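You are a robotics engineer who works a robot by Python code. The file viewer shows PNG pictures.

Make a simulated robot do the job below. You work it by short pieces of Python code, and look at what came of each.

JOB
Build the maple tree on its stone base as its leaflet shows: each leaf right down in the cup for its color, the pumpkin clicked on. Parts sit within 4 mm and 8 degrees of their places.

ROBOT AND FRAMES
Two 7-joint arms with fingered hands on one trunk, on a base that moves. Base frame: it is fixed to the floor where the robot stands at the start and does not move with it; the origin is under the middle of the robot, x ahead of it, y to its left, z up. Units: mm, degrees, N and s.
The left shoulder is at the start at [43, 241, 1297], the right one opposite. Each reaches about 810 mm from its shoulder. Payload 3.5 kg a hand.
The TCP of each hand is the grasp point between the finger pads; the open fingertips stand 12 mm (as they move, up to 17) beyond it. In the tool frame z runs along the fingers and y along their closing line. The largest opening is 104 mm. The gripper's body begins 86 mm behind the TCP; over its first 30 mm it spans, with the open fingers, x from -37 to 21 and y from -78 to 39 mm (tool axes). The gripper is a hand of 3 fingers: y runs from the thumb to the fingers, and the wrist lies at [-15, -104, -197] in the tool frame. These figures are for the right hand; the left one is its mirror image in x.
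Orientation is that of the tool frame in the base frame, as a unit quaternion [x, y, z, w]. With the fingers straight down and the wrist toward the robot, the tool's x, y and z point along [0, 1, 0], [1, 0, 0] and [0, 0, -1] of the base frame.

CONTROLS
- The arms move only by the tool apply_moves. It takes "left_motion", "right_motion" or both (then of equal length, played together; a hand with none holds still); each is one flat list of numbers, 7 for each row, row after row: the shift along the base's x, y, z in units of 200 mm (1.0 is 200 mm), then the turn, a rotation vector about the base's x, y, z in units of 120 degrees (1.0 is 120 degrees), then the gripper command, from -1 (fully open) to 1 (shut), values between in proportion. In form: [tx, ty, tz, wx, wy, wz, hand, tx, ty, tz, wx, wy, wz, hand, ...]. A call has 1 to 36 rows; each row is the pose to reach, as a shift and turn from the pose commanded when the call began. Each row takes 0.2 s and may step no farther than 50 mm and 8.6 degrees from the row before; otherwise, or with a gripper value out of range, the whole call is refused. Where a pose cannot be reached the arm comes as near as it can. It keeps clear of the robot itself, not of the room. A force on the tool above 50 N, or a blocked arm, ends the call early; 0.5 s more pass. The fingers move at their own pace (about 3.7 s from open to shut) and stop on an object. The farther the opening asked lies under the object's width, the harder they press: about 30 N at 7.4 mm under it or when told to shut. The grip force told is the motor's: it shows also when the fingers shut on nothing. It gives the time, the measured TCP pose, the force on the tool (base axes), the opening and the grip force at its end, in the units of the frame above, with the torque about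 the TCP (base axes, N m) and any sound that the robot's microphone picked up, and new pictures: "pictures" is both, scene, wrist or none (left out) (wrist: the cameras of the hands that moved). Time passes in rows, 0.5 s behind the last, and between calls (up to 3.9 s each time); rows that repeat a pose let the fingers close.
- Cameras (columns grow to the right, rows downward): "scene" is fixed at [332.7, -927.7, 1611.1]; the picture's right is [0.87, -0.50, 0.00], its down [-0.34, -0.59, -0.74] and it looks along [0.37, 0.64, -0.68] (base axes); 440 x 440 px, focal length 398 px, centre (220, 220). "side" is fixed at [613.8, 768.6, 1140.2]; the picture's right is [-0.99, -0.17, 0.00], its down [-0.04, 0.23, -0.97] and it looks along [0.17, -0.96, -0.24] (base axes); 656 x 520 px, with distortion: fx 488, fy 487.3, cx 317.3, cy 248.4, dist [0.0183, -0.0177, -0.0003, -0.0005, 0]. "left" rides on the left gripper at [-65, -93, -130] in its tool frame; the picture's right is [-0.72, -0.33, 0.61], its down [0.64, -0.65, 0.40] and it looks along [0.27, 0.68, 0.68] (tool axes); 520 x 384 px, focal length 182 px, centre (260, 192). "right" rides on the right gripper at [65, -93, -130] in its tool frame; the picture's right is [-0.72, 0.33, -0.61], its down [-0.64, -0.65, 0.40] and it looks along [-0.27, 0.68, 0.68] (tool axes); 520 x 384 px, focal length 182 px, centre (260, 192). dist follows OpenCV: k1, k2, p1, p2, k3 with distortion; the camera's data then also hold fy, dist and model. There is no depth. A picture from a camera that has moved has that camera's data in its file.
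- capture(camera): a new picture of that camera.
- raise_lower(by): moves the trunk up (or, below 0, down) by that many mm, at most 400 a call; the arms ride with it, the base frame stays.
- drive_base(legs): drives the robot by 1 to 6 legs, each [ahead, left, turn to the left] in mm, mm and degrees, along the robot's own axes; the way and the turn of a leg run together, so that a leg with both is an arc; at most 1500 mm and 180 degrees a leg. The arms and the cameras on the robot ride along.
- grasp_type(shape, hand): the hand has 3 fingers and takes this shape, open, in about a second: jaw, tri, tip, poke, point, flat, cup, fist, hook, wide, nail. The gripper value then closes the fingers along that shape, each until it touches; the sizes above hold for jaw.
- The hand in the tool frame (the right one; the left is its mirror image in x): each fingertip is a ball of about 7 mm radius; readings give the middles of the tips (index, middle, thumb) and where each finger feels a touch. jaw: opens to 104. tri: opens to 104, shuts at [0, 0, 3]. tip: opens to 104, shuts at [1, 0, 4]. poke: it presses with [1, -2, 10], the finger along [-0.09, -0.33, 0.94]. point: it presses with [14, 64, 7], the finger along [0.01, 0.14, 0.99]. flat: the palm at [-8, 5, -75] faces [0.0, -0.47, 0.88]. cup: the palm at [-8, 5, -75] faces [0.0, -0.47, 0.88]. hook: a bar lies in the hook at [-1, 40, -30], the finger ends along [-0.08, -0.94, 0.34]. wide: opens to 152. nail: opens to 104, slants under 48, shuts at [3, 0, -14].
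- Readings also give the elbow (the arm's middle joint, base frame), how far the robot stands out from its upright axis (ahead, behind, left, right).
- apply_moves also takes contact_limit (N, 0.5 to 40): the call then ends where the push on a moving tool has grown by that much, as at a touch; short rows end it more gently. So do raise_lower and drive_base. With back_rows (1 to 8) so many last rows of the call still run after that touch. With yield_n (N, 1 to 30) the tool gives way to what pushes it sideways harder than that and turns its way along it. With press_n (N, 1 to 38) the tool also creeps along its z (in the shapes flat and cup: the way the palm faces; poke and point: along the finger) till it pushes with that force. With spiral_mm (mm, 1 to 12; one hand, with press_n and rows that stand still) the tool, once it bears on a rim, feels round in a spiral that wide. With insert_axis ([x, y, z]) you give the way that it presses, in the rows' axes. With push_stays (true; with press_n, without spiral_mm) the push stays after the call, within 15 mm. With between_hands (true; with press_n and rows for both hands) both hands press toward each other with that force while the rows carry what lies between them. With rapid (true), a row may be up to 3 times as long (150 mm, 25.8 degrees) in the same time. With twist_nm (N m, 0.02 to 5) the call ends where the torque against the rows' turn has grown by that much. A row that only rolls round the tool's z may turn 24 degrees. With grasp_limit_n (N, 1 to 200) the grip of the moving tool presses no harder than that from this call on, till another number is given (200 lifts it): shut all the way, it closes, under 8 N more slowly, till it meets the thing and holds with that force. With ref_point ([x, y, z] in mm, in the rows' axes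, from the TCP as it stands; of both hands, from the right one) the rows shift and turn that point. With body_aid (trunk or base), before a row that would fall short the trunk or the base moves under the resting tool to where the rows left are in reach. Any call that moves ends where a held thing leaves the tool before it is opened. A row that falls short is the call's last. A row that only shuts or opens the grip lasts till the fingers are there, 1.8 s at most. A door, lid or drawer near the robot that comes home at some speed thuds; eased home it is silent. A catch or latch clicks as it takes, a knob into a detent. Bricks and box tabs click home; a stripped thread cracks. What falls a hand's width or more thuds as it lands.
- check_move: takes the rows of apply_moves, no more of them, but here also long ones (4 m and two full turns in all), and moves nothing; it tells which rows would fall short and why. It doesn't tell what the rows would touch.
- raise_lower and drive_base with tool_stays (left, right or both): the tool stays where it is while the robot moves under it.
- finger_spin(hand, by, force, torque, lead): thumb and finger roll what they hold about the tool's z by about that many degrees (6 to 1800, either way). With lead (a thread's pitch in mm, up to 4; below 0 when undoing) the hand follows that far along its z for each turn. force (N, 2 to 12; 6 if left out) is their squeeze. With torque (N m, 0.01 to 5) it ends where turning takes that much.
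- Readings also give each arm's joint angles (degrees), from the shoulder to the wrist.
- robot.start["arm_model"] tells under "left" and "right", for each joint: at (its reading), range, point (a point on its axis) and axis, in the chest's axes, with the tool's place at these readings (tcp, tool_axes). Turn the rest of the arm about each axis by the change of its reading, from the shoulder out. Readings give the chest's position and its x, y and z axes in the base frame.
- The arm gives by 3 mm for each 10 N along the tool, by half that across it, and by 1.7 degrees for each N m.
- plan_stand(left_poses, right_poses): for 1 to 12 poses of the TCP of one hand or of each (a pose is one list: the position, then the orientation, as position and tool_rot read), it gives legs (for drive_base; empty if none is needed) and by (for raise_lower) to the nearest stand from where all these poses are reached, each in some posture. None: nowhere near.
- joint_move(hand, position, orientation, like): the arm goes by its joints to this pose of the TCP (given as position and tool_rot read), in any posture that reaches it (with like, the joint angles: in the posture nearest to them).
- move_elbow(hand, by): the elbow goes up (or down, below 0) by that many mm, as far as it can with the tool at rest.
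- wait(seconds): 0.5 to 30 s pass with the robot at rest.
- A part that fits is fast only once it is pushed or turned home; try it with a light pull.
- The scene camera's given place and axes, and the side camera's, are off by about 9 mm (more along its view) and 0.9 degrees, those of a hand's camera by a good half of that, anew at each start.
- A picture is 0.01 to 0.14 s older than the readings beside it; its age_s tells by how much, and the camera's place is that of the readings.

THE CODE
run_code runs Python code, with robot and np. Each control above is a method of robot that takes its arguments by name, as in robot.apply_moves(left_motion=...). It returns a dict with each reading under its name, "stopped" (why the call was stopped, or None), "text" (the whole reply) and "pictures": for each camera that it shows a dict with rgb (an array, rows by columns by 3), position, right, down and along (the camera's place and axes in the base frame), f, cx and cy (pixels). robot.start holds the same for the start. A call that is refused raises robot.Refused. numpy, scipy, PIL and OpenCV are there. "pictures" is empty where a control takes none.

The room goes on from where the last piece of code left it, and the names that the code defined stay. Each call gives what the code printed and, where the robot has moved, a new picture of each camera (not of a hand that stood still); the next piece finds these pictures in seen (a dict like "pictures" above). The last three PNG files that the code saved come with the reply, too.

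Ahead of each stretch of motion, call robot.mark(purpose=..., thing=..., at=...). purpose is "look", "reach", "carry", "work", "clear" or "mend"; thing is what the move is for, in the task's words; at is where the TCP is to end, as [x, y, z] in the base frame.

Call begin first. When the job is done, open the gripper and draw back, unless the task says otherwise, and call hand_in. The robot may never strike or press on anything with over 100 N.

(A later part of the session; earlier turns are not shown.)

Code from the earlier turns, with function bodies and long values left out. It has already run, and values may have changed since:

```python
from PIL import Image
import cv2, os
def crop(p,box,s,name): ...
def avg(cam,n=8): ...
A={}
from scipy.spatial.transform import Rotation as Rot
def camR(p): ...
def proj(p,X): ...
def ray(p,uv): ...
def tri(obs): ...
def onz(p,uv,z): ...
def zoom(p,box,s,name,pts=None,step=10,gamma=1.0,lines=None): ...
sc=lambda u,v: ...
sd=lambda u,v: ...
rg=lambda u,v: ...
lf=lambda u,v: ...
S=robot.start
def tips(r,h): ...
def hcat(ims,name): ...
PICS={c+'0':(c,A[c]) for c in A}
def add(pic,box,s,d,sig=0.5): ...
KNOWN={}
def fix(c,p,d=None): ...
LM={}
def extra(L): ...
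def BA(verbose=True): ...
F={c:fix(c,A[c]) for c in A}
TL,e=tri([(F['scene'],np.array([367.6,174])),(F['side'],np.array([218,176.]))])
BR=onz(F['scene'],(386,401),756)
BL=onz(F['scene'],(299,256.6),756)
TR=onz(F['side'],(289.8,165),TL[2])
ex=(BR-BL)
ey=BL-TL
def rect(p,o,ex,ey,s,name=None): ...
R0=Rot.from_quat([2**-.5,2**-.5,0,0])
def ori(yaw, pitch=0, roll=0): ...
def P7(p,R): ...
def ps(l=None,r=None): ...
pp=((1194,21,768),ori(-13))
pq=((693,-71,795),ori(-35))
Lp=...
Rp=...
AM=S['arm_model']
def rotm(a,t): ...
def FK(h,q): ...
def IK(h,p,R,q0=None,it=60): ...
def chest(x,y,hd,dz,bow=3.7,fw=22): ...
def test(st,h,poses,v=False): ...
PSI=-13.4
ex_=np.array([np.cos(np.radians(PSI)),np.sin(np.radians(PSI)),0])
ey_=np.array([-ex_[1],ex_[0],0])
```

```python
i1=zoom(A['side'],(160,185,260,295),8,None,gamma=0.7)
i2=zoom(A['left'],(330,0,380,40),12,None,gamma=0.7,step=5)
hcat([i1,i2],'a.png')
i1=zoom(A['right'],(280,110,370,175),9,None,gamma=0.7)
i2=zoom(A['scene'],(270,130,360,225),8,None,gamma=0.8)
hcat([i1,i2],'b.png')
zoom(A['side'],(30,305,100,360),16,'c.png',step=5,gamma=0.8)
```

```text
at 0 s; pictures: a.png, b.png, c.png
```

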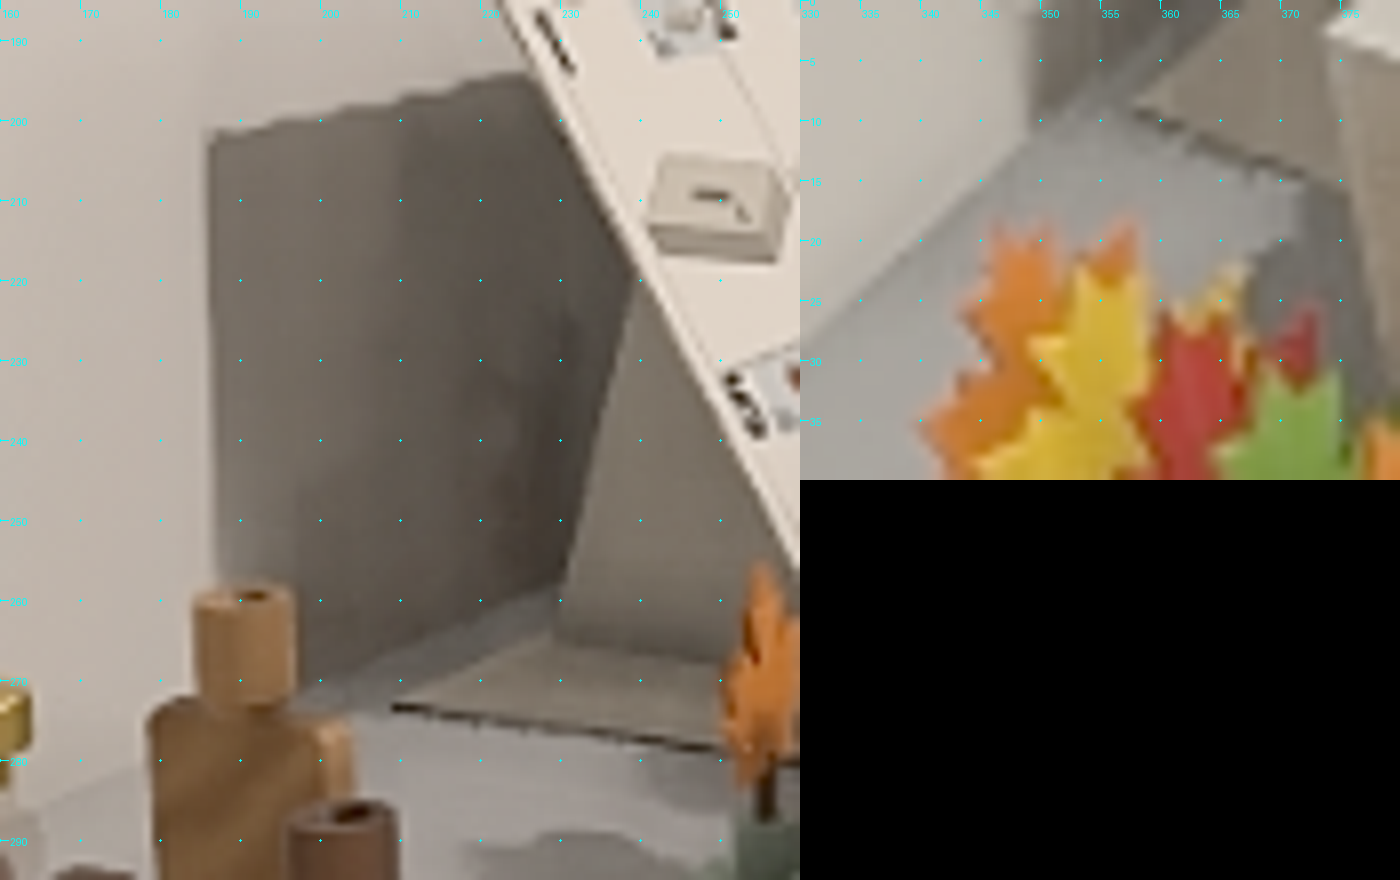

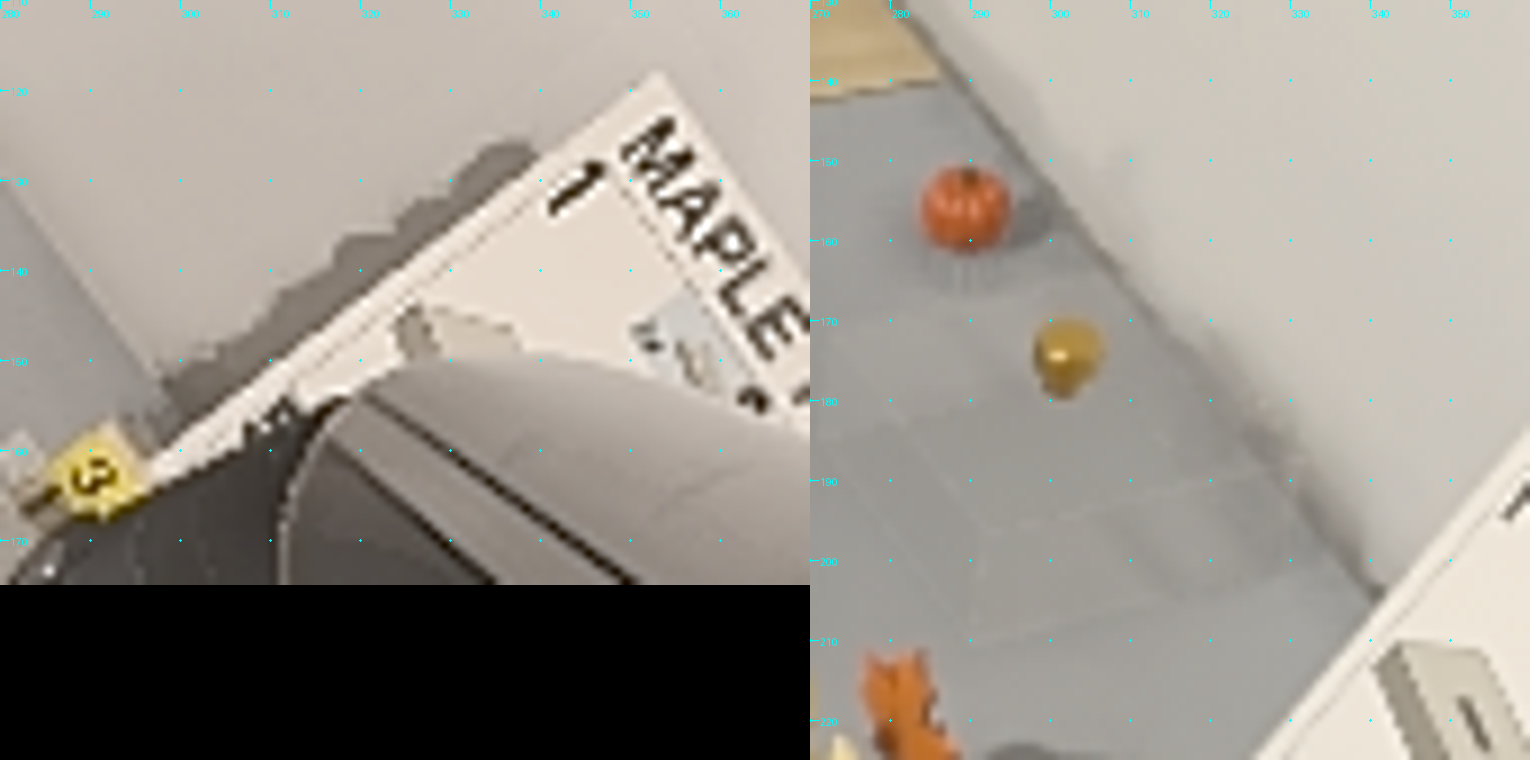

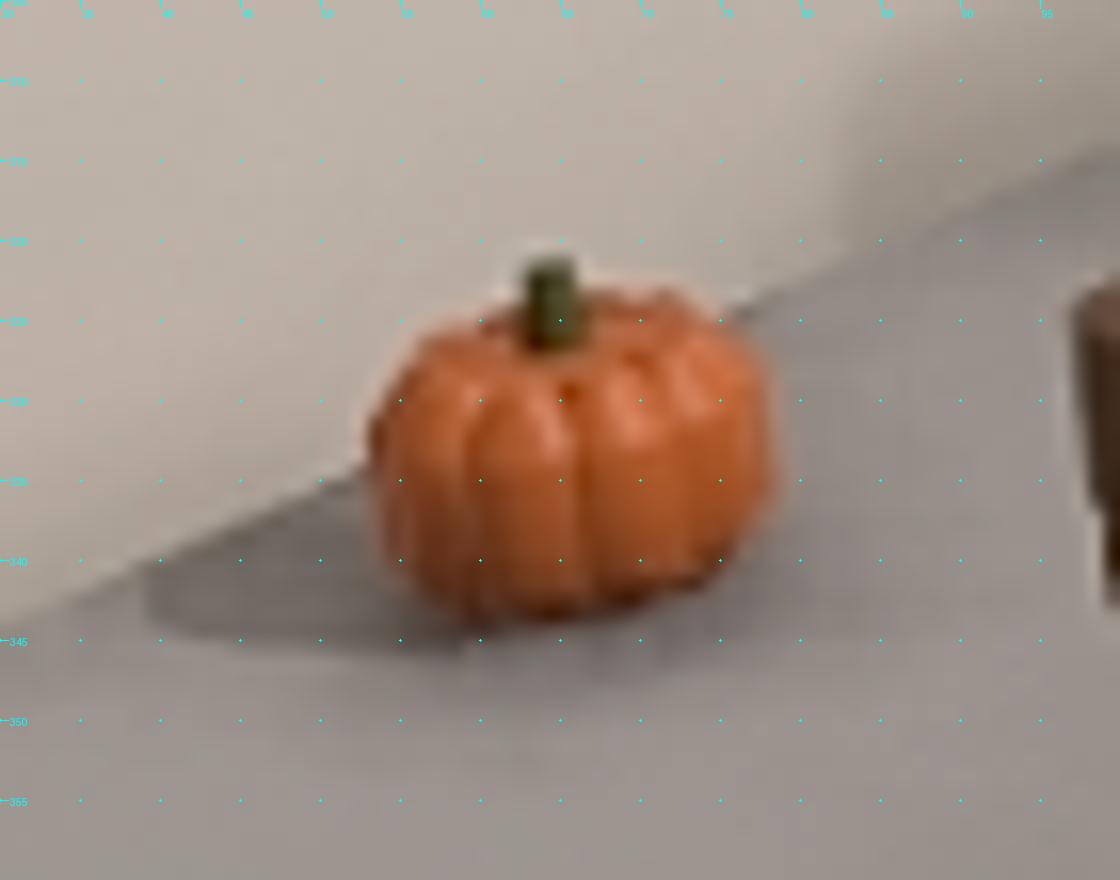

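```python
tp=lambda X:np.array([X@ex_,X@ey_,X[2]])
X,e=tri([(F['side'],np.array([186,201.8])),(F['right'],np.array([336.8,125.3])),(F['scene'],np.array([290+519/5,160+150/5]))]);print(tp(X),e)
X,e=tri([(F['side'],np.array([186,201.8])),(F['right'],np.array([336.8,125.3]))]);print(tp(X),e)
for c,uv in [('side',(30,344.2)),('side',(100,313.6)),('side',(230,258)),('scene',(341,204)),('scene',(286.5,140)),('right',(298,152.5)),('left',(349,12))]: print(c,tp(onz(F[c],uv,750)))
X,e=tri([(F['side'],np.array([64.4,321.6])),(F['scene'],np.array([290.1,151.6])),(F['right'],np.array([95+1076/8,459/8])),(F['left'],np.array([210+426/9,80+100/9]))]);print(X,tp(X),e)
d=np.linalg.norm(LM['pump']-F['side']['position']);print('pump width',np.linalg.norm(ray(F['side'],(53,335))-ray(F['side'],(78.6,332)))*d)
```

```text
[1227.2 -165.6  941.2] [ 0.2  0.6  0.3  0.1  0.1 -0.5]
[1226.9 -164.6  942.1] [ 0.1  0.3  0.3 -0.2]
side [1210.2  330.   750. ]
side [1210.6  167.2  750. ]
side [1204.  -328.3  750. ]
scene [1213.8   11.2  750. ]
scene [1205.8  429.1  750. ]
right [1216.  -161.7  750. ]
left [1207.8 -149.   750. ]
[1194.    20.4  789.3] [1156.7  296.5  789.3] [ 0.2  0.4  0.2 -0.6 -0.1  0.  -0.  -0.5]
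pump width 41.64271533074795
at 0 s; pictures: none, as the robot has not moved
```

```python
ST={'r':S}
def show(r,hs=('left','right')):
    ST['r']=r
    print('t',r.get('t'),'stopped:',r['stopped'],'| base',r.get('robot x, y, heading'),'chest',r.get('chest position'))
    for h in hs:
        if h+'_position' not in r: continue
        e=(Rot.from_quat(r[h+'_tool_rot'])*R0.inv()).as_euler('ZYX',degrees=True)
        print(h,r[h+'_position'],'ypr',e,'F',r[h+'_contact_force'],'M',r[h+'_moment'],'open',r[h+'_opening'],'grip',r[h+'_grip_force'],'\n  tips',r[h+'_fingertips'],'q',r[h+'_joint angles'],'elbow',r[h+'_elbow'])
    for k in r:
        if k not in S: print('  ',k,':',r[k])
def arc(x,y,hd):
    x0,y0,h0=ST['r']['robot x, y, heading'];th=np.radians(hd-h0);a=np.radians(h0)
    d=np.array([[np.cos(a),np.sin(a)],[-np.sin(a),np.cos(a)]])@np.array([x-x0,y-y0])
    M=np.eye(2) if abs(th)<1e-4 else np.array([[np.sin(th),-(1-np.cos(th))],[1-np.cos(th),np.sin(th)]])/th
    v=np.linalg.solve(M,d);return [float(v[0]),float(v[1]),float(hd-h0)]
w=445*ex_+100*ey_; leg=arc(w[0],w[1],-48.4);print(w,leg)
print(test((w[0],w[1],-48.4,0),'left',[((1194,21,768),ori(-15)),((1194,21,850),ori(-15)),((1100,-20,950),ori(-15))],True))
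robot.mark(purpose='reach',thing='pumpkin',at=[1194,21,766])
r=robot.drive_base(legs=[[v*0.55 for v in leg]]);show(r);print(r['text'])
```

```text
[456.1  -5.9   0. ] [429.9152905929186, 187.8479607370711, -48.5]
(1194, 21, 768) [ 20.5  38.2  -8.6  50.3  26.8 -35.6  24. ] elbow [ 864.9  172.1 1077. ]
(1194, 21, 850) [ 13.8  45.   -2.9  71.6  27.8 -51.4  29.2] elbow [ 866.   214.2 1092.1]
(1100, -20, 950) [  3.5  55.1  -3.1 108.8  26.9 -74.6  52.6] elbow [ 866.9  265.2 1124.4]
[48, 64, 35]
t 2.2 stopped: None | base [251.3, 46.9, -26.6] chest [273.7, 34.4, 1299.2]
left [659.6, -10.9, 1028.8] ypr [-26.4   0.1   0.1] F [-0.5, -0.1, -0.3] M [-0.03, -0.01, 0.0] open 103.9 grip 0.0 
  tips [[-6.2, 58.3, 3.2], [10.8, 59.2, 4.5], [0.1, -59.6, 1.9]] q [22.9, 13.9, -31.8, 136.9, 2.0, -114.5, 35.2] elbow [531.8, 237.8, 1024.0]
right [584.0, -422.6, 1005.5] ypr [-26.6   0.    0. ] F [-0.3, -1.5, -0.8] M [0.0, 0.02, 0.03] open 103.7 grip 0.0 
  tips [[6.2, 57.5, 3.4], [-11.5, 58.8, 4.1], [-0.2, -58.6, 1.8]] q [29.8, 35.1, -20.1, 112.1, 27.8, -87.6, 28.4] elbow [231.2, -397.7, 1081.5]
t: 2.2
left_position: [659.6, -10.9, 1028.8]
left_tool_rot: [0.85, 0.527, 0.0, -0.001]
left_contact_force: [-0.5, -0.1, -0.3]
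left_moment: [-0.03, -0.01, 0.0]
left_opening: 103.9
left_grip_force: 0.0
left_shape: jaw
left_fingertips: [[-6.2, 58.3, 3.2], [10.8, 59.2, 4.5], [0.1, -59.6, 1.9]]
left_joint angles: [22.9, 13.9, -31.8, 136.9, 2.0, -114.5, 35.2]
left_elbow: [531.8, 237.8, 1024.0]
right_position: [584.0, -422.6, 1005.5]
right_tool_rot: [0.851, 0.526, 0.0, 0.0]
right_contact_force: [-0.3, -1.5, -0.8]
right_moment: [0.0, 0.02, 0.03]
right_opening: 103.7
right_grip_force: 0.0
right_shape: jaw
right_fingertips: [[6.2, 57.5, 3.4], [-11.5, 58.8, 4.1], [-0.2, -58.6, 1.8]]
right_joint angles: [29.8, 35.1, -20.1, 112.1, 27.8, -87.6, 28.4]
right_elbow: [231.2, -397.7, 1081.5]
trunk travel left (down, up): [-393.0, 361.0]
robot x, y, heading: [251.3, 46.9, -26.6]
stands out: [581.0, 240.0, 367.0, 481.0]
chest position: [273.7, 34.4, 1299.2]
chest axes: [[0.8927, -0.4458, -0.0658], [0.4468, 0.8946, 0.0], [0.0589, -0.0293, 0.9978]]
at 2 s; pictures: scene, right, left, side
```

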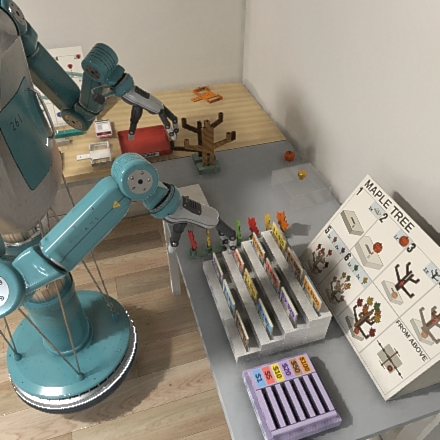

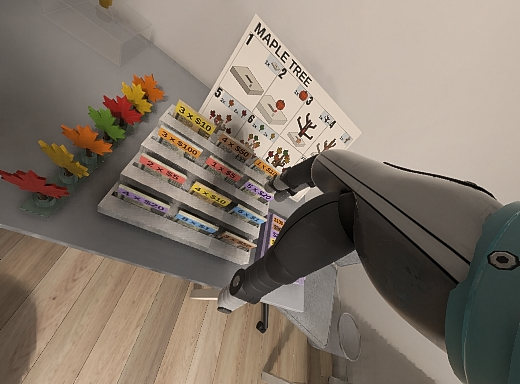

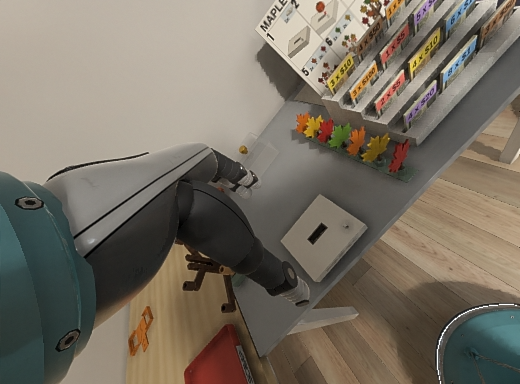

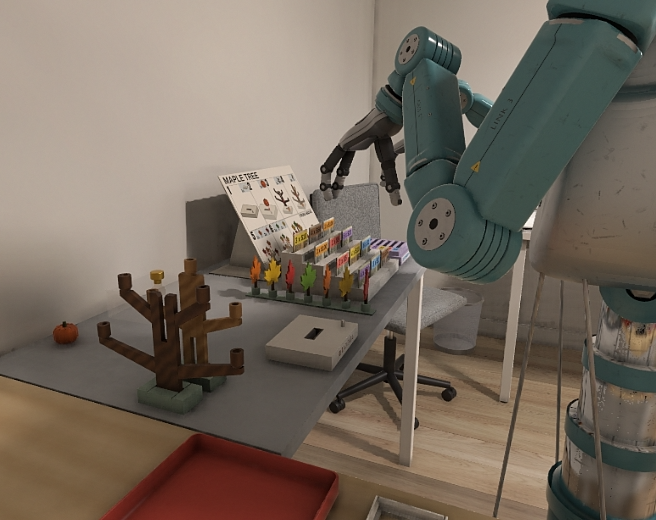

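```python
RD={'0':S}
def snap(tag,cams=('left','right','side','scene'),n=5):
    RD[tag]=ST['r']
    for c in cams: PICS[c+tag]=(c,avg(c,n if c in('left','right') else 2)[0])
def G(k): return fix(*PICS[k])
snap('1')
p=G('side1')
for uv in [(528,350),(541,277),(500,510)]:
    d=ray(p,uv)
    for y in (-50,50,150): X=p['position']+d*(y-p['position'][1])/d[1]; print(uv,X,tp(X)[0]-tp(np.array([251.3,46.9,0]))[0])
allp=np.array([v for k,v in LM.items() if k not in KNOWN])
zoom(G('left1'),(270,100,430,295),7,'a.png',pts=allp,gamma=0.8)
zoom(G('right1'),(0,60,190,230),7,'b.png',pts=allp,gamma=0.8)
zoom(G('left1'),(170,230,290,370),8,'c.png',pts=allp,gamma=0.6)
```

```text
(528, 350) [371.2 -50.  766.9] 139.06569310281182
(528, 350) [399.8  50.  812.2] 143.76299996990568
(528, 350) [428.5 150.  857.5] 148.46030683699948
(541, 277) [364.4 -50.  898.7] 132.4601167975932
(541, 277) [393.9  50.  927.9] 137.96165814040918
(541, 277) [423.3 150.  957.2] 143.4631994832251
(500, 510) [387.6 -50.  437.4] 155.03312837286902
(500, 510) [414.2  50.  522.8] 157.78638655447637
(500, 510) [440.9 150.  608.3] 160.53964473608372
at 2 s; pictures: a.png, b.png, c.png
```

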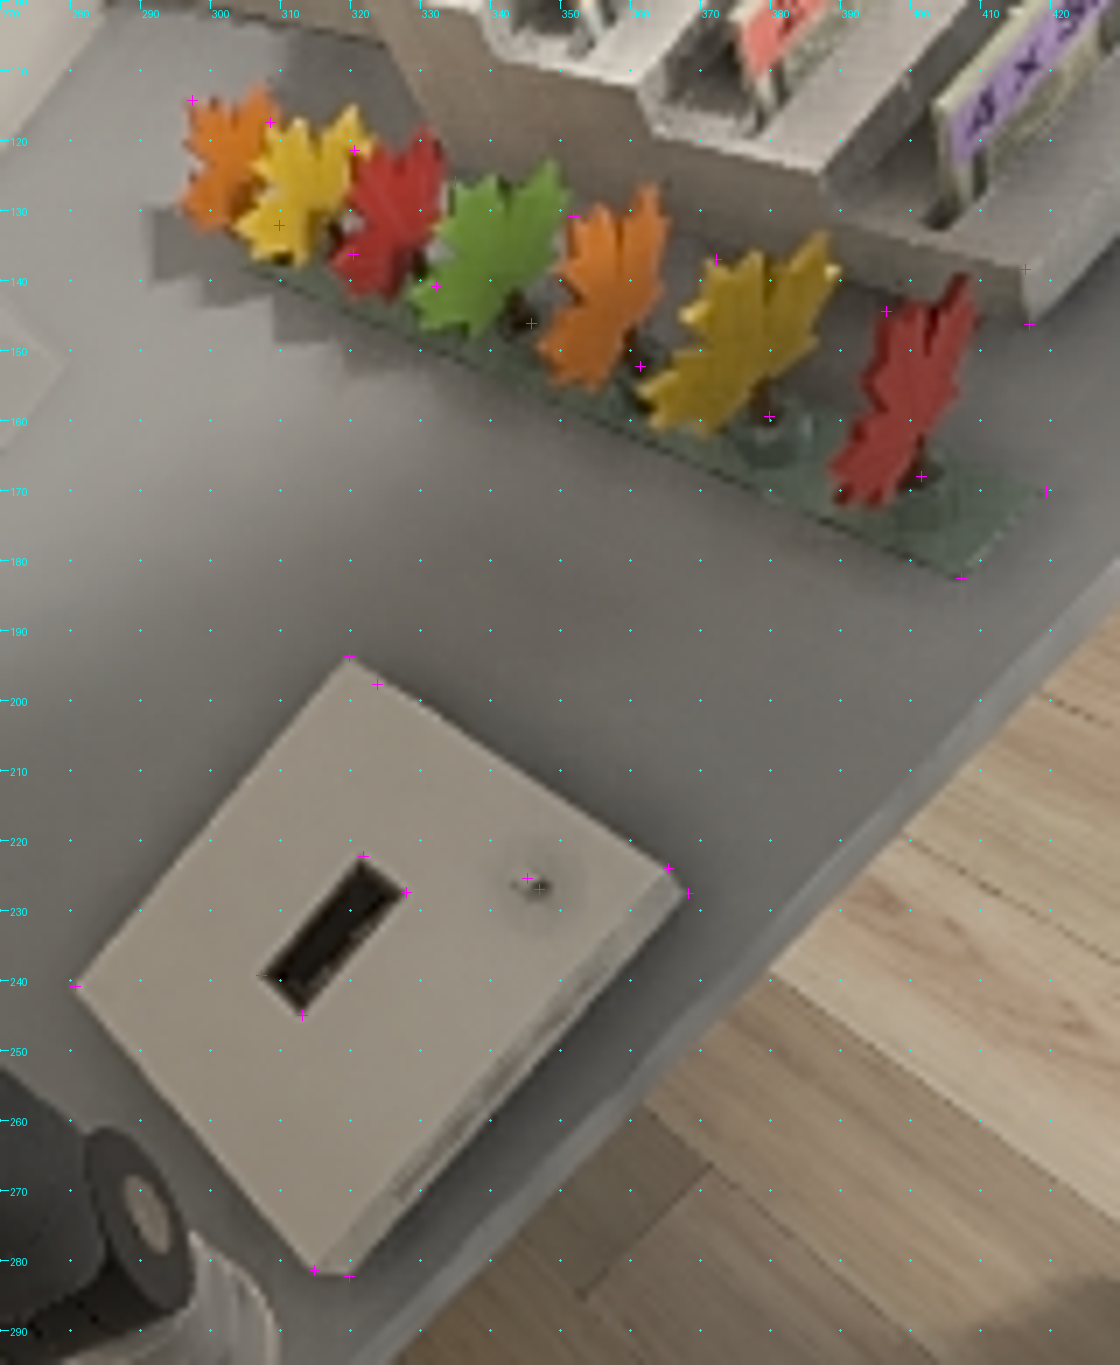

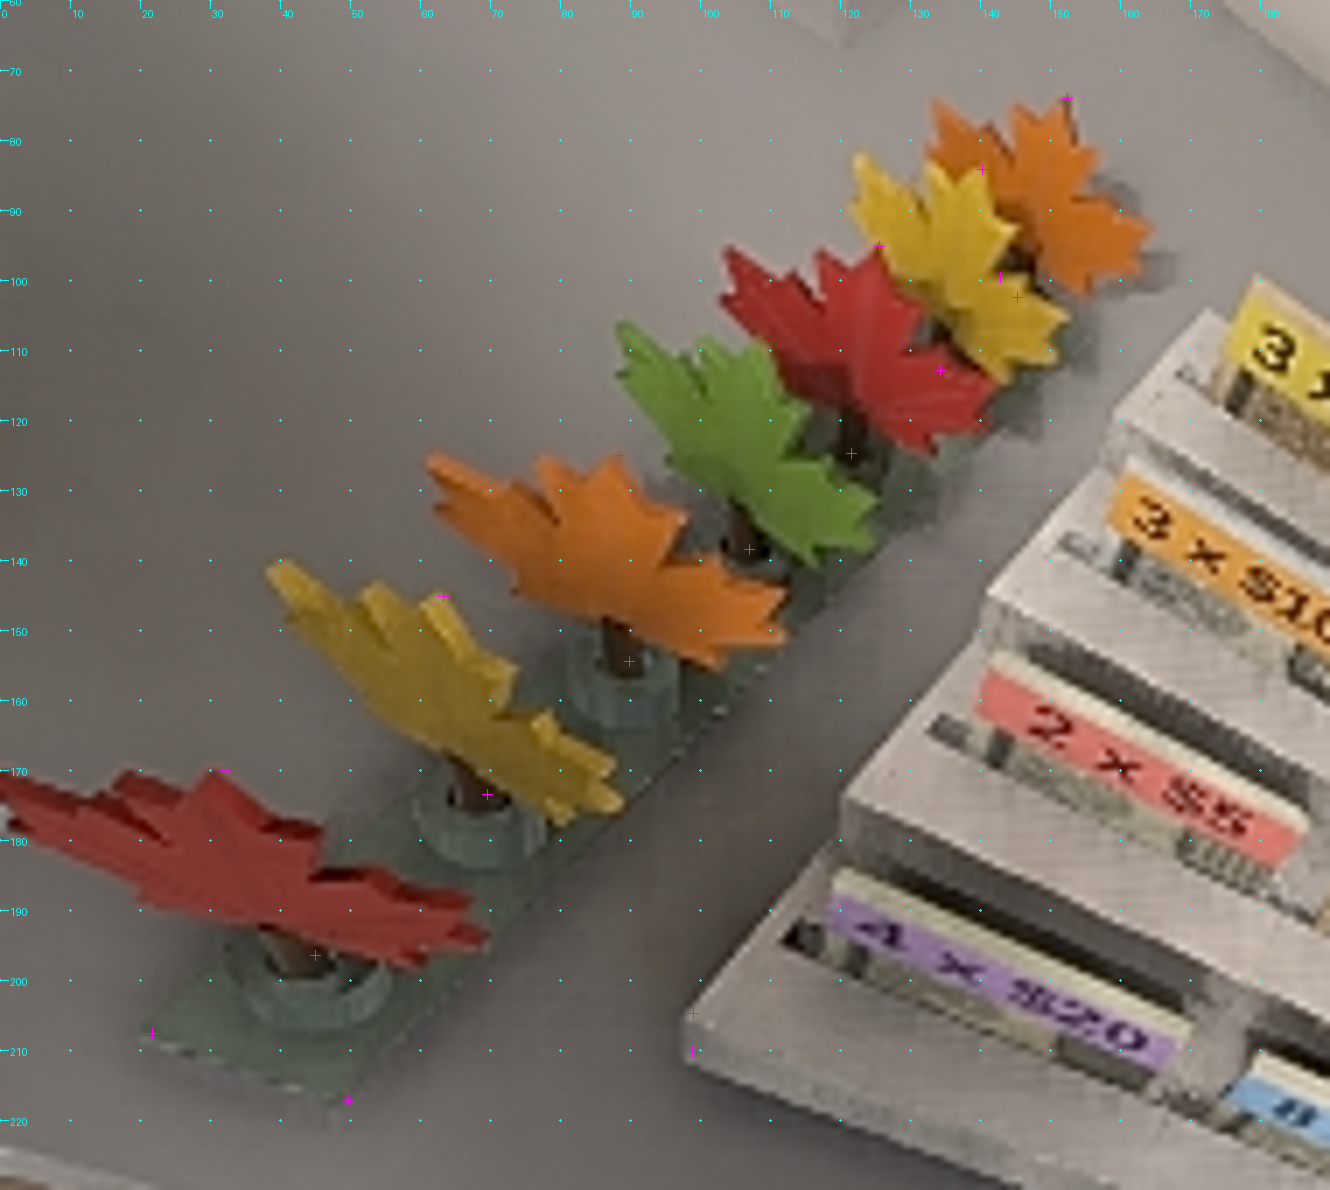

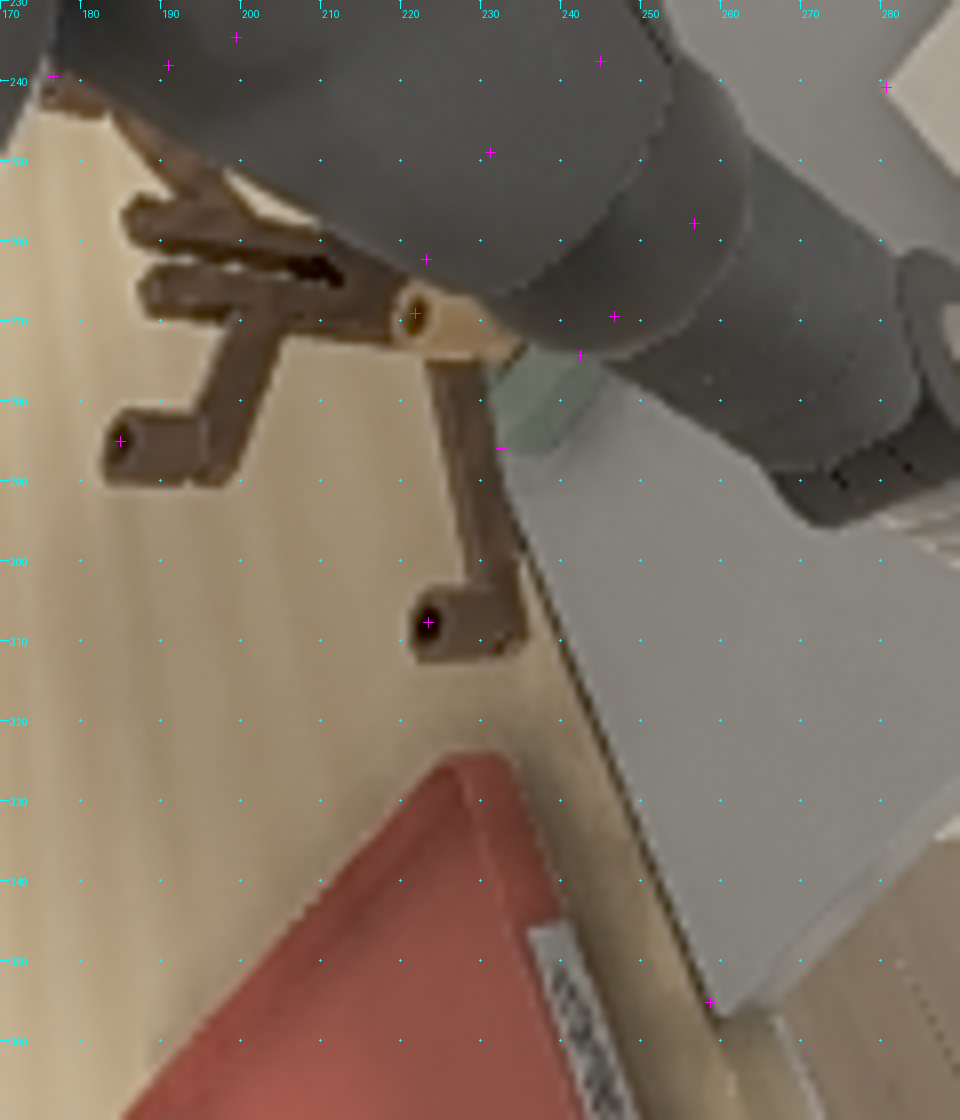

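```python
add('left1',(270,100),7,dict(bFR=(349,655),bNR=(667,868),bNRb=(688,893),bFL=(75,985),bNL=(314,1272),bNLb=(350,1276),sFR=(361,856),sNR=(407,892),sNL=(302,1014),sFL=(259,975),rNL=(962,578),rNR=(1046,491),c2=(767,417),mNL=(1025,269),mNLb=(1029,323)))
add('left1',(170,230),8,dict(DupN=(119,445),DloN=(428,622),LcupN=(416,316)))
add('right1',(0,60),7,dict(t1=(217,768),t2=(433,594),t3=(615,452),t4=(764,339),t5=(877,245),t6=(980,165),t7=(1065,98),rNL=(143,1033),rNR=(342,1103),c1=(309,957),c2=(480,796),c3=(624,662),c4=(745,548),mNL=(686,1016),mNLb=(684,1057)),0.6)
robot.mark(purpose='reach',thing='pumpkin',at=[1194,21,766])
r=robot.drive_base(legs=[arc(w[0],w[1],-48.4)]);show(r)
snap('2')
zoom(G('left2'),(150,100,450,384),4.5,'a.png',pts=allp,gamma=0.8)
```

```text
t 4.2 stopped: None | base [457.1, -10.6, -48.8] chest [473.3, -26.4, 1298.3]
left [811.1, -213.2, 1029.6] ypr [-48.7   0.   -0.1] F [-0.2, -0.5, -0.4] M [0.03, 0.02, -0.02] open 103.9 grip 0.0 
  tips [[-6.2, 58.3, 3.2], [10.8, 59.2, 4.5], [0.1, -59.6, 1.9]] q [22.9, 13.9, -31.8, 136.9, 2.0, -114.5, 35.2] elbow [790.7, 64.8, 1025.8]
right [587.4, -565.6, 1006.3] ypr [-48.7   0.   -0.1] F [0.7, 1.1, -0.2] M [0.03, 0.01, -0.01] open 103.7 grip 0.0 
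  tips [[6.2, 57.5, 3.4], [-11.5, 58.8, 4.1], [-0.2, -58.6, 1.8]] q [29.8, 35.1, -20.1, 112.1, 27.8, -87.6, 28.4] elbow [270.0, -411.9, 1083.0]
at 4 s; pictures: scene, right, left, side, a.png
```

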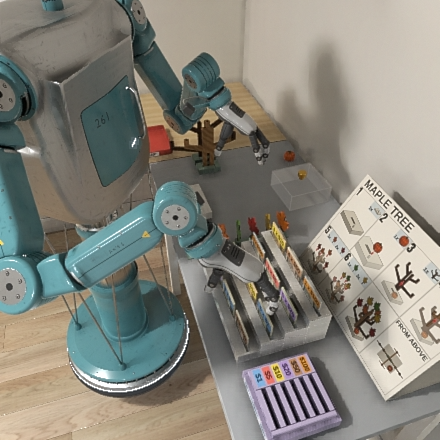

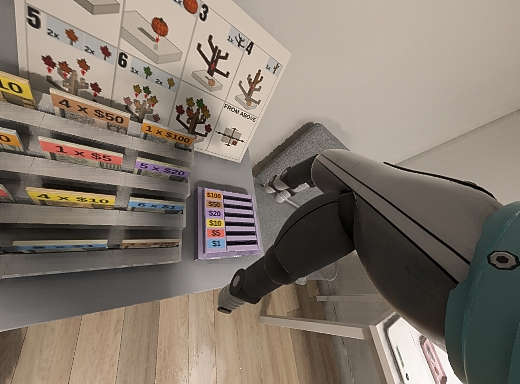

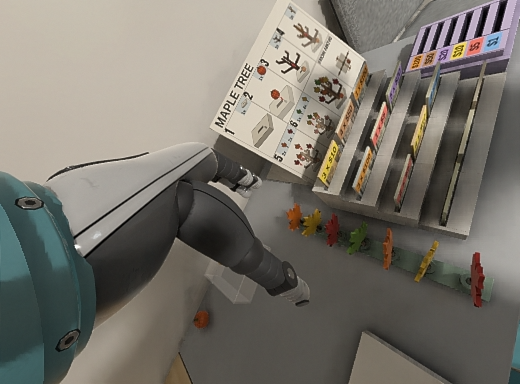

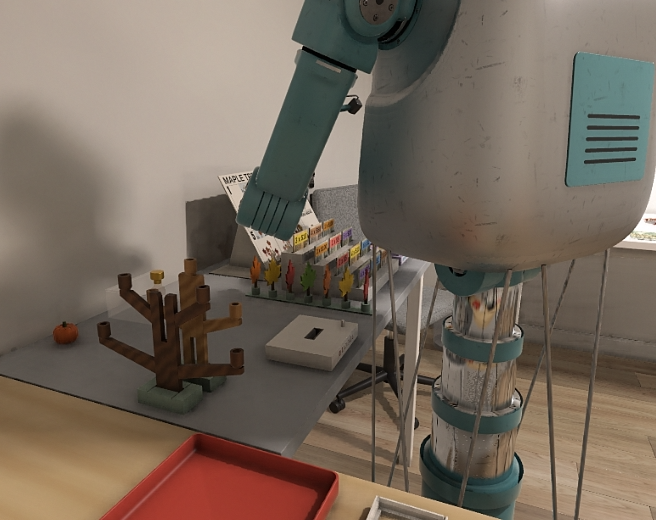

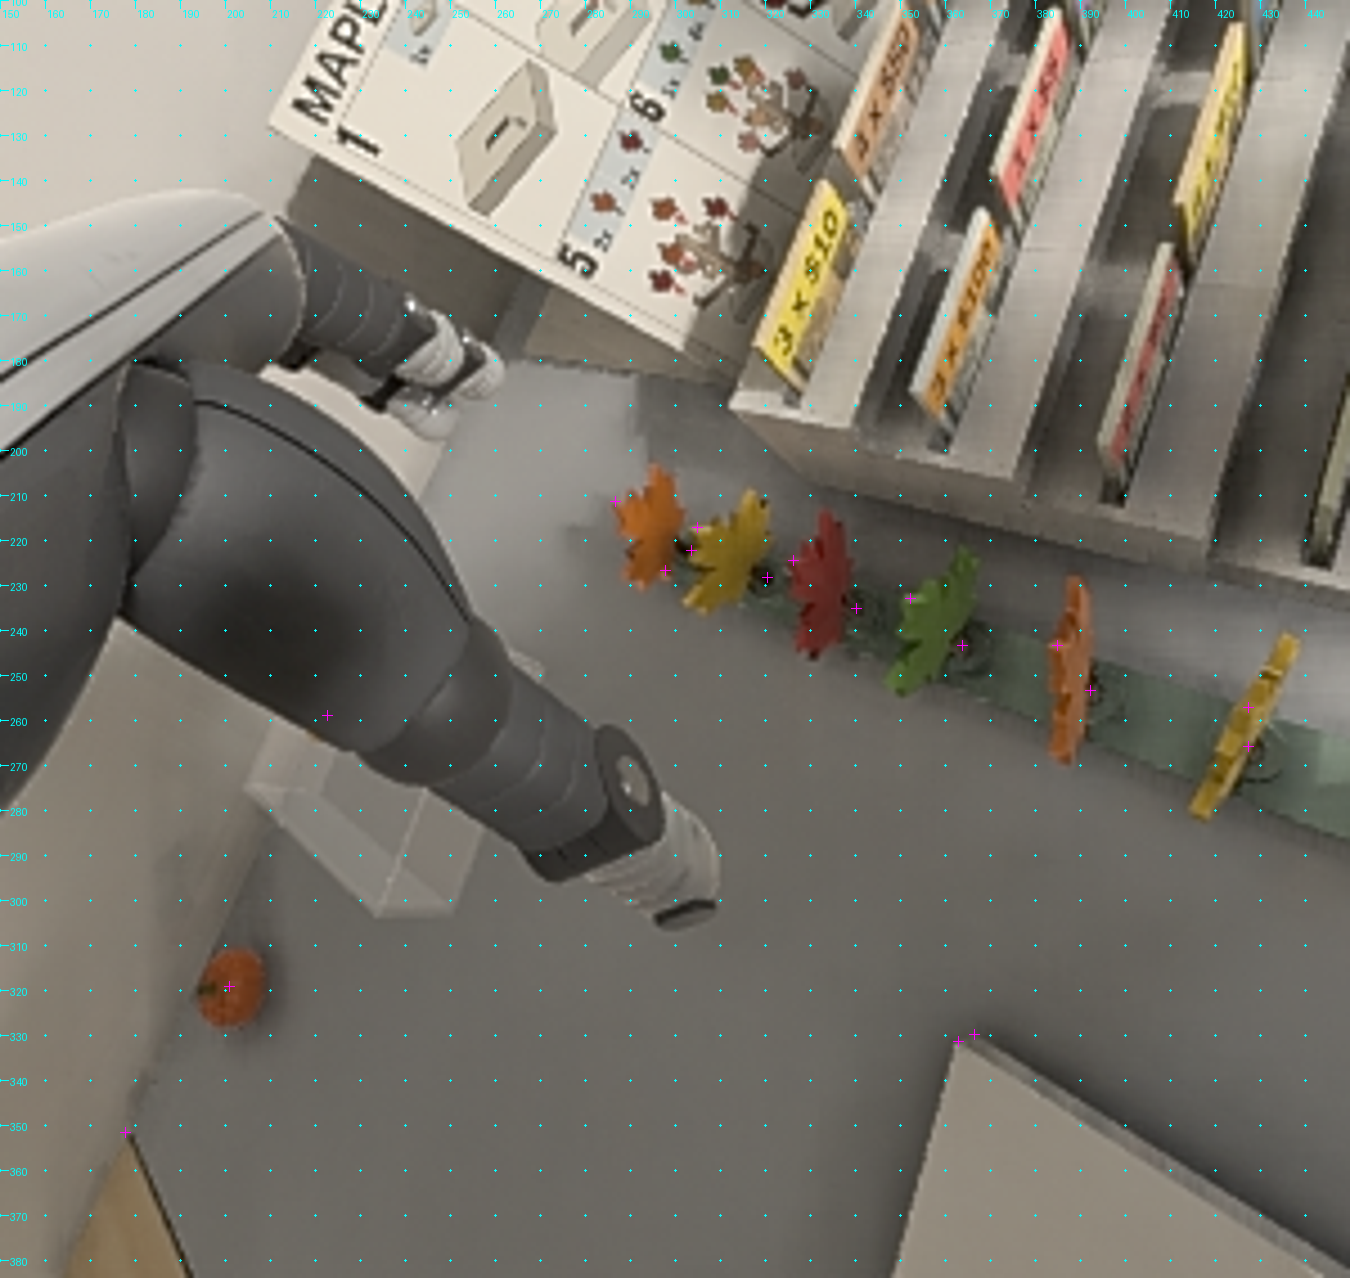

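```python
from scipy.spatial.transform import Slerp
from scipy.ndimage import gaussian_filter1d
add('left2',(150,100),4.5,dict(pump=(232,988),bFR=(957,1041),tFL=(128,1133)))
GR={'left':-1.,'right':-1.}
gv=lambda mm:float(np.clip(1-2*mm/104,-1,1))
def pose(h,r=None):
    r=r or ST['r'];return np.array(r[h+'_position'],float),Rot.from_quat(r[h+'_tool_rot'])
def plan(h,wps,op=None,v=40,wv=7,blend=15,hold=0,n=None,opat=0):
    p0,Q0=pose(h);Ps=[p0];Qs=[Q0]
    for p,R in wps: Ps.append(np.array(p,float));Qs.append(R if R is not None else Qs[-1])
    L=np.concatenate([[0],np.cumsum([max(np.linalg.norm(Ps[i+1]-Ps[i]),np.degrees((Qs[i+1]*Qs[i].inv()).magnitude())*v/wv,1e-2) for i in range(len(wps))])])
    M=max(int(L[-1]),20);s=np.linspace(0,L[-1],M);Ps=np.array(Ps)
    D=np.hstack([np.stack([np.interp(s,L,Ps[:,k]) for k in range(3)],1)-p0,np.degrees((Slerp(L,Rot.concatenate(Qs))(s)*Q0.inv()).as_rotvec())])
    if len(wps)>1 and blend>0:
        E=np.vstack([2*D[0]-D[:0:-1],D,2*D[-1]-D[-2::-1]]);D=gaussian_filter1d(E,blend*M/L[-1],axis=0)[M-1:2*M-1]
    if n is None: n=int(np.ceil(L[-1]/v))+(2 if L[-1]>v else 1)
    wgt=np.minimum(1,np.minimum(np.arange(n)+0.7,n-np.arange(n)-0.5)/2.0);u=np.cumsum(wgt)/wgt.sum()*L[-1]
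    R_=np.stack([np.interp(u,s,D[:,k]) for k in range(6)],1)
    R_=np.vstack([R_]+[R_[-1:]]*hold)
    g=np.full(len(R_),GR[h]); 
    if op is not None: g[opat:]=gv(op)
    return np.hstack([R_[:,:3]/200,R_[:,3:]/120,g[:,None]])
def chk(h,wps,**k): return robot.check_move(**{h+'_motion':plan(h,wps,**k).ravel().tolist()})['text']
def go(h,wps,op=None,v=40,wv=7,blend=15,hold=0,n=None,opat=0,**kw):
    rows=plan(h,wps,op,v,wv,blend,hold,n,opat)
    r=robot.apply_moves(**{h+'_motion':rows.ravel().tolist()},**kw);GR[h]=rows[-1,6];show(r,(h,));return r
def stay(h,n,op=None,**kw):
    g=GR[h] if op is None else gv(op)
    r=robot.apply_moves(**{h+'_motion':[0,0,0,0,0,0,g]*n},**kw);GR[h]=g;show(r,(h,));return r
YP=-16
print(chk('left',[((1130,-30,960),ori(YP)),((1192,21,850),None),((1194,21,766),None)]))
robot.mark(purpose='reach',thing='pumpkin',at=[1194,21,766])
r=go('left',[((1130,-30,960),ori(YP))],op=58)
```

```text
every row is in reach
left fingertips at the last pose, as now bent (base frame): [[1249.0, -1.0, 764.0], [1254.0, 16.0, 763.0], [1138.0, 37.0, 764.0]]
t 7.0 stopped: None | base [457.5, -10.7, -48.9] chest [473.3, -26.2, 1298.3]
left [1132.6, -32.0, 962.5] ypr [-16.3   0.1   0.1] F [-0.5, -0.7, -0.2] M [0.01, 0.0, -0.02] open 56.8 grip 0.2 
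  tips [[-6.0, 36.0, 4.2], [11.3, 35.8, 3.8], [-0.8, -36.8, 3.0]] q [11.8, 35.3, 11.8, 102.5, 18.2, -82.5, 27.2] elbow [839.0, 190.6, 1059.8]
   left joints allow a turn about the tool's z of : [120.0, -140.0]
at 7 s; pictures: scene, left, side
```

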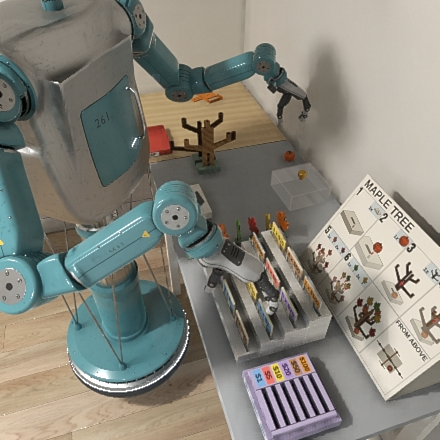

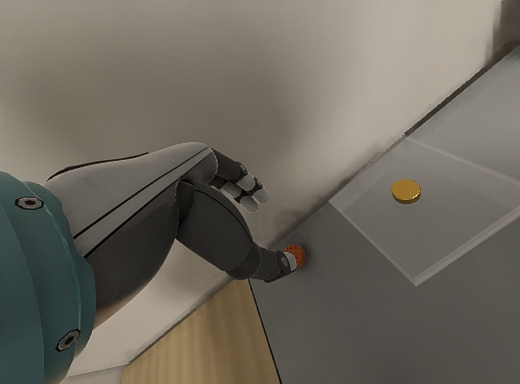

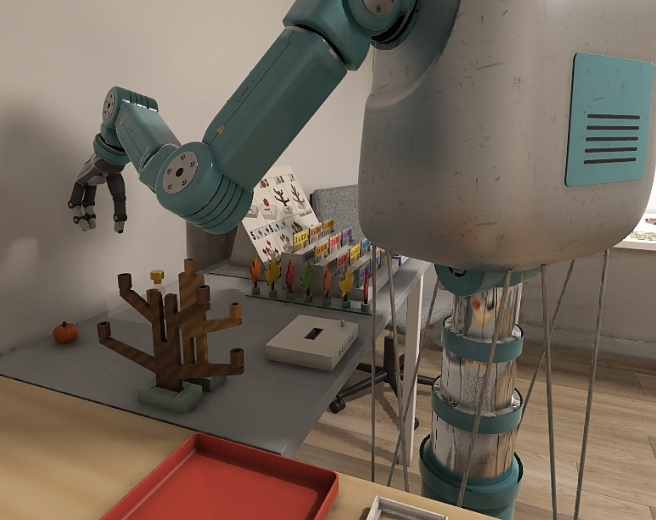

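```python
snap('3',('left','side','scene'))
r=go('left',[((1185,18,880),ori(YP)),((1190,21,820),None)])
snap('4',('left','side','scene'))
LM['pstem']=np.array([1194,20.4,789.3])
T4=tips(r,'left');pts=np.vstack([T4,LM['pump'],LM['pstem']])
hcat([zoom(G('side4'),(10,220,130,360),6,None,pts=pts,gamma=0.7),zoom(G('scene4'),(260,100,325,175),11,None,pts=pts,gamma=0.7)],'a.png')
zoom(G('left4'),(220,160,340,300),8,'b.png',pts=pts,gamma=0.6)
```

```text
t 8.7 stopped: None | base [457.5, -10.7, -48.9] chest [473.3, -26.3, 1298.3]
left [1187.3, 23.8, 818.1] ypr [-15.8   0.1   0.1] F [0.2, 0.5, 0.6] M [0.05, -0.05, 0.01] open 56.8 grip 0.1 
  tips [[-6.0, 36.0, 4.2], [11.3, 35.8, 3.8], [-0.8, -36.8, 3.0]] q [12.9, 33.5, 11.5, 68.3, 21.0, -50.6, 15.3] elbow [842.5, 181.3, 1055.6]
   left joints allow a turn about the tool's z of : [60.0, -80.0]
at 9 s; pictures: scene, left, side, a.png, b.png
```

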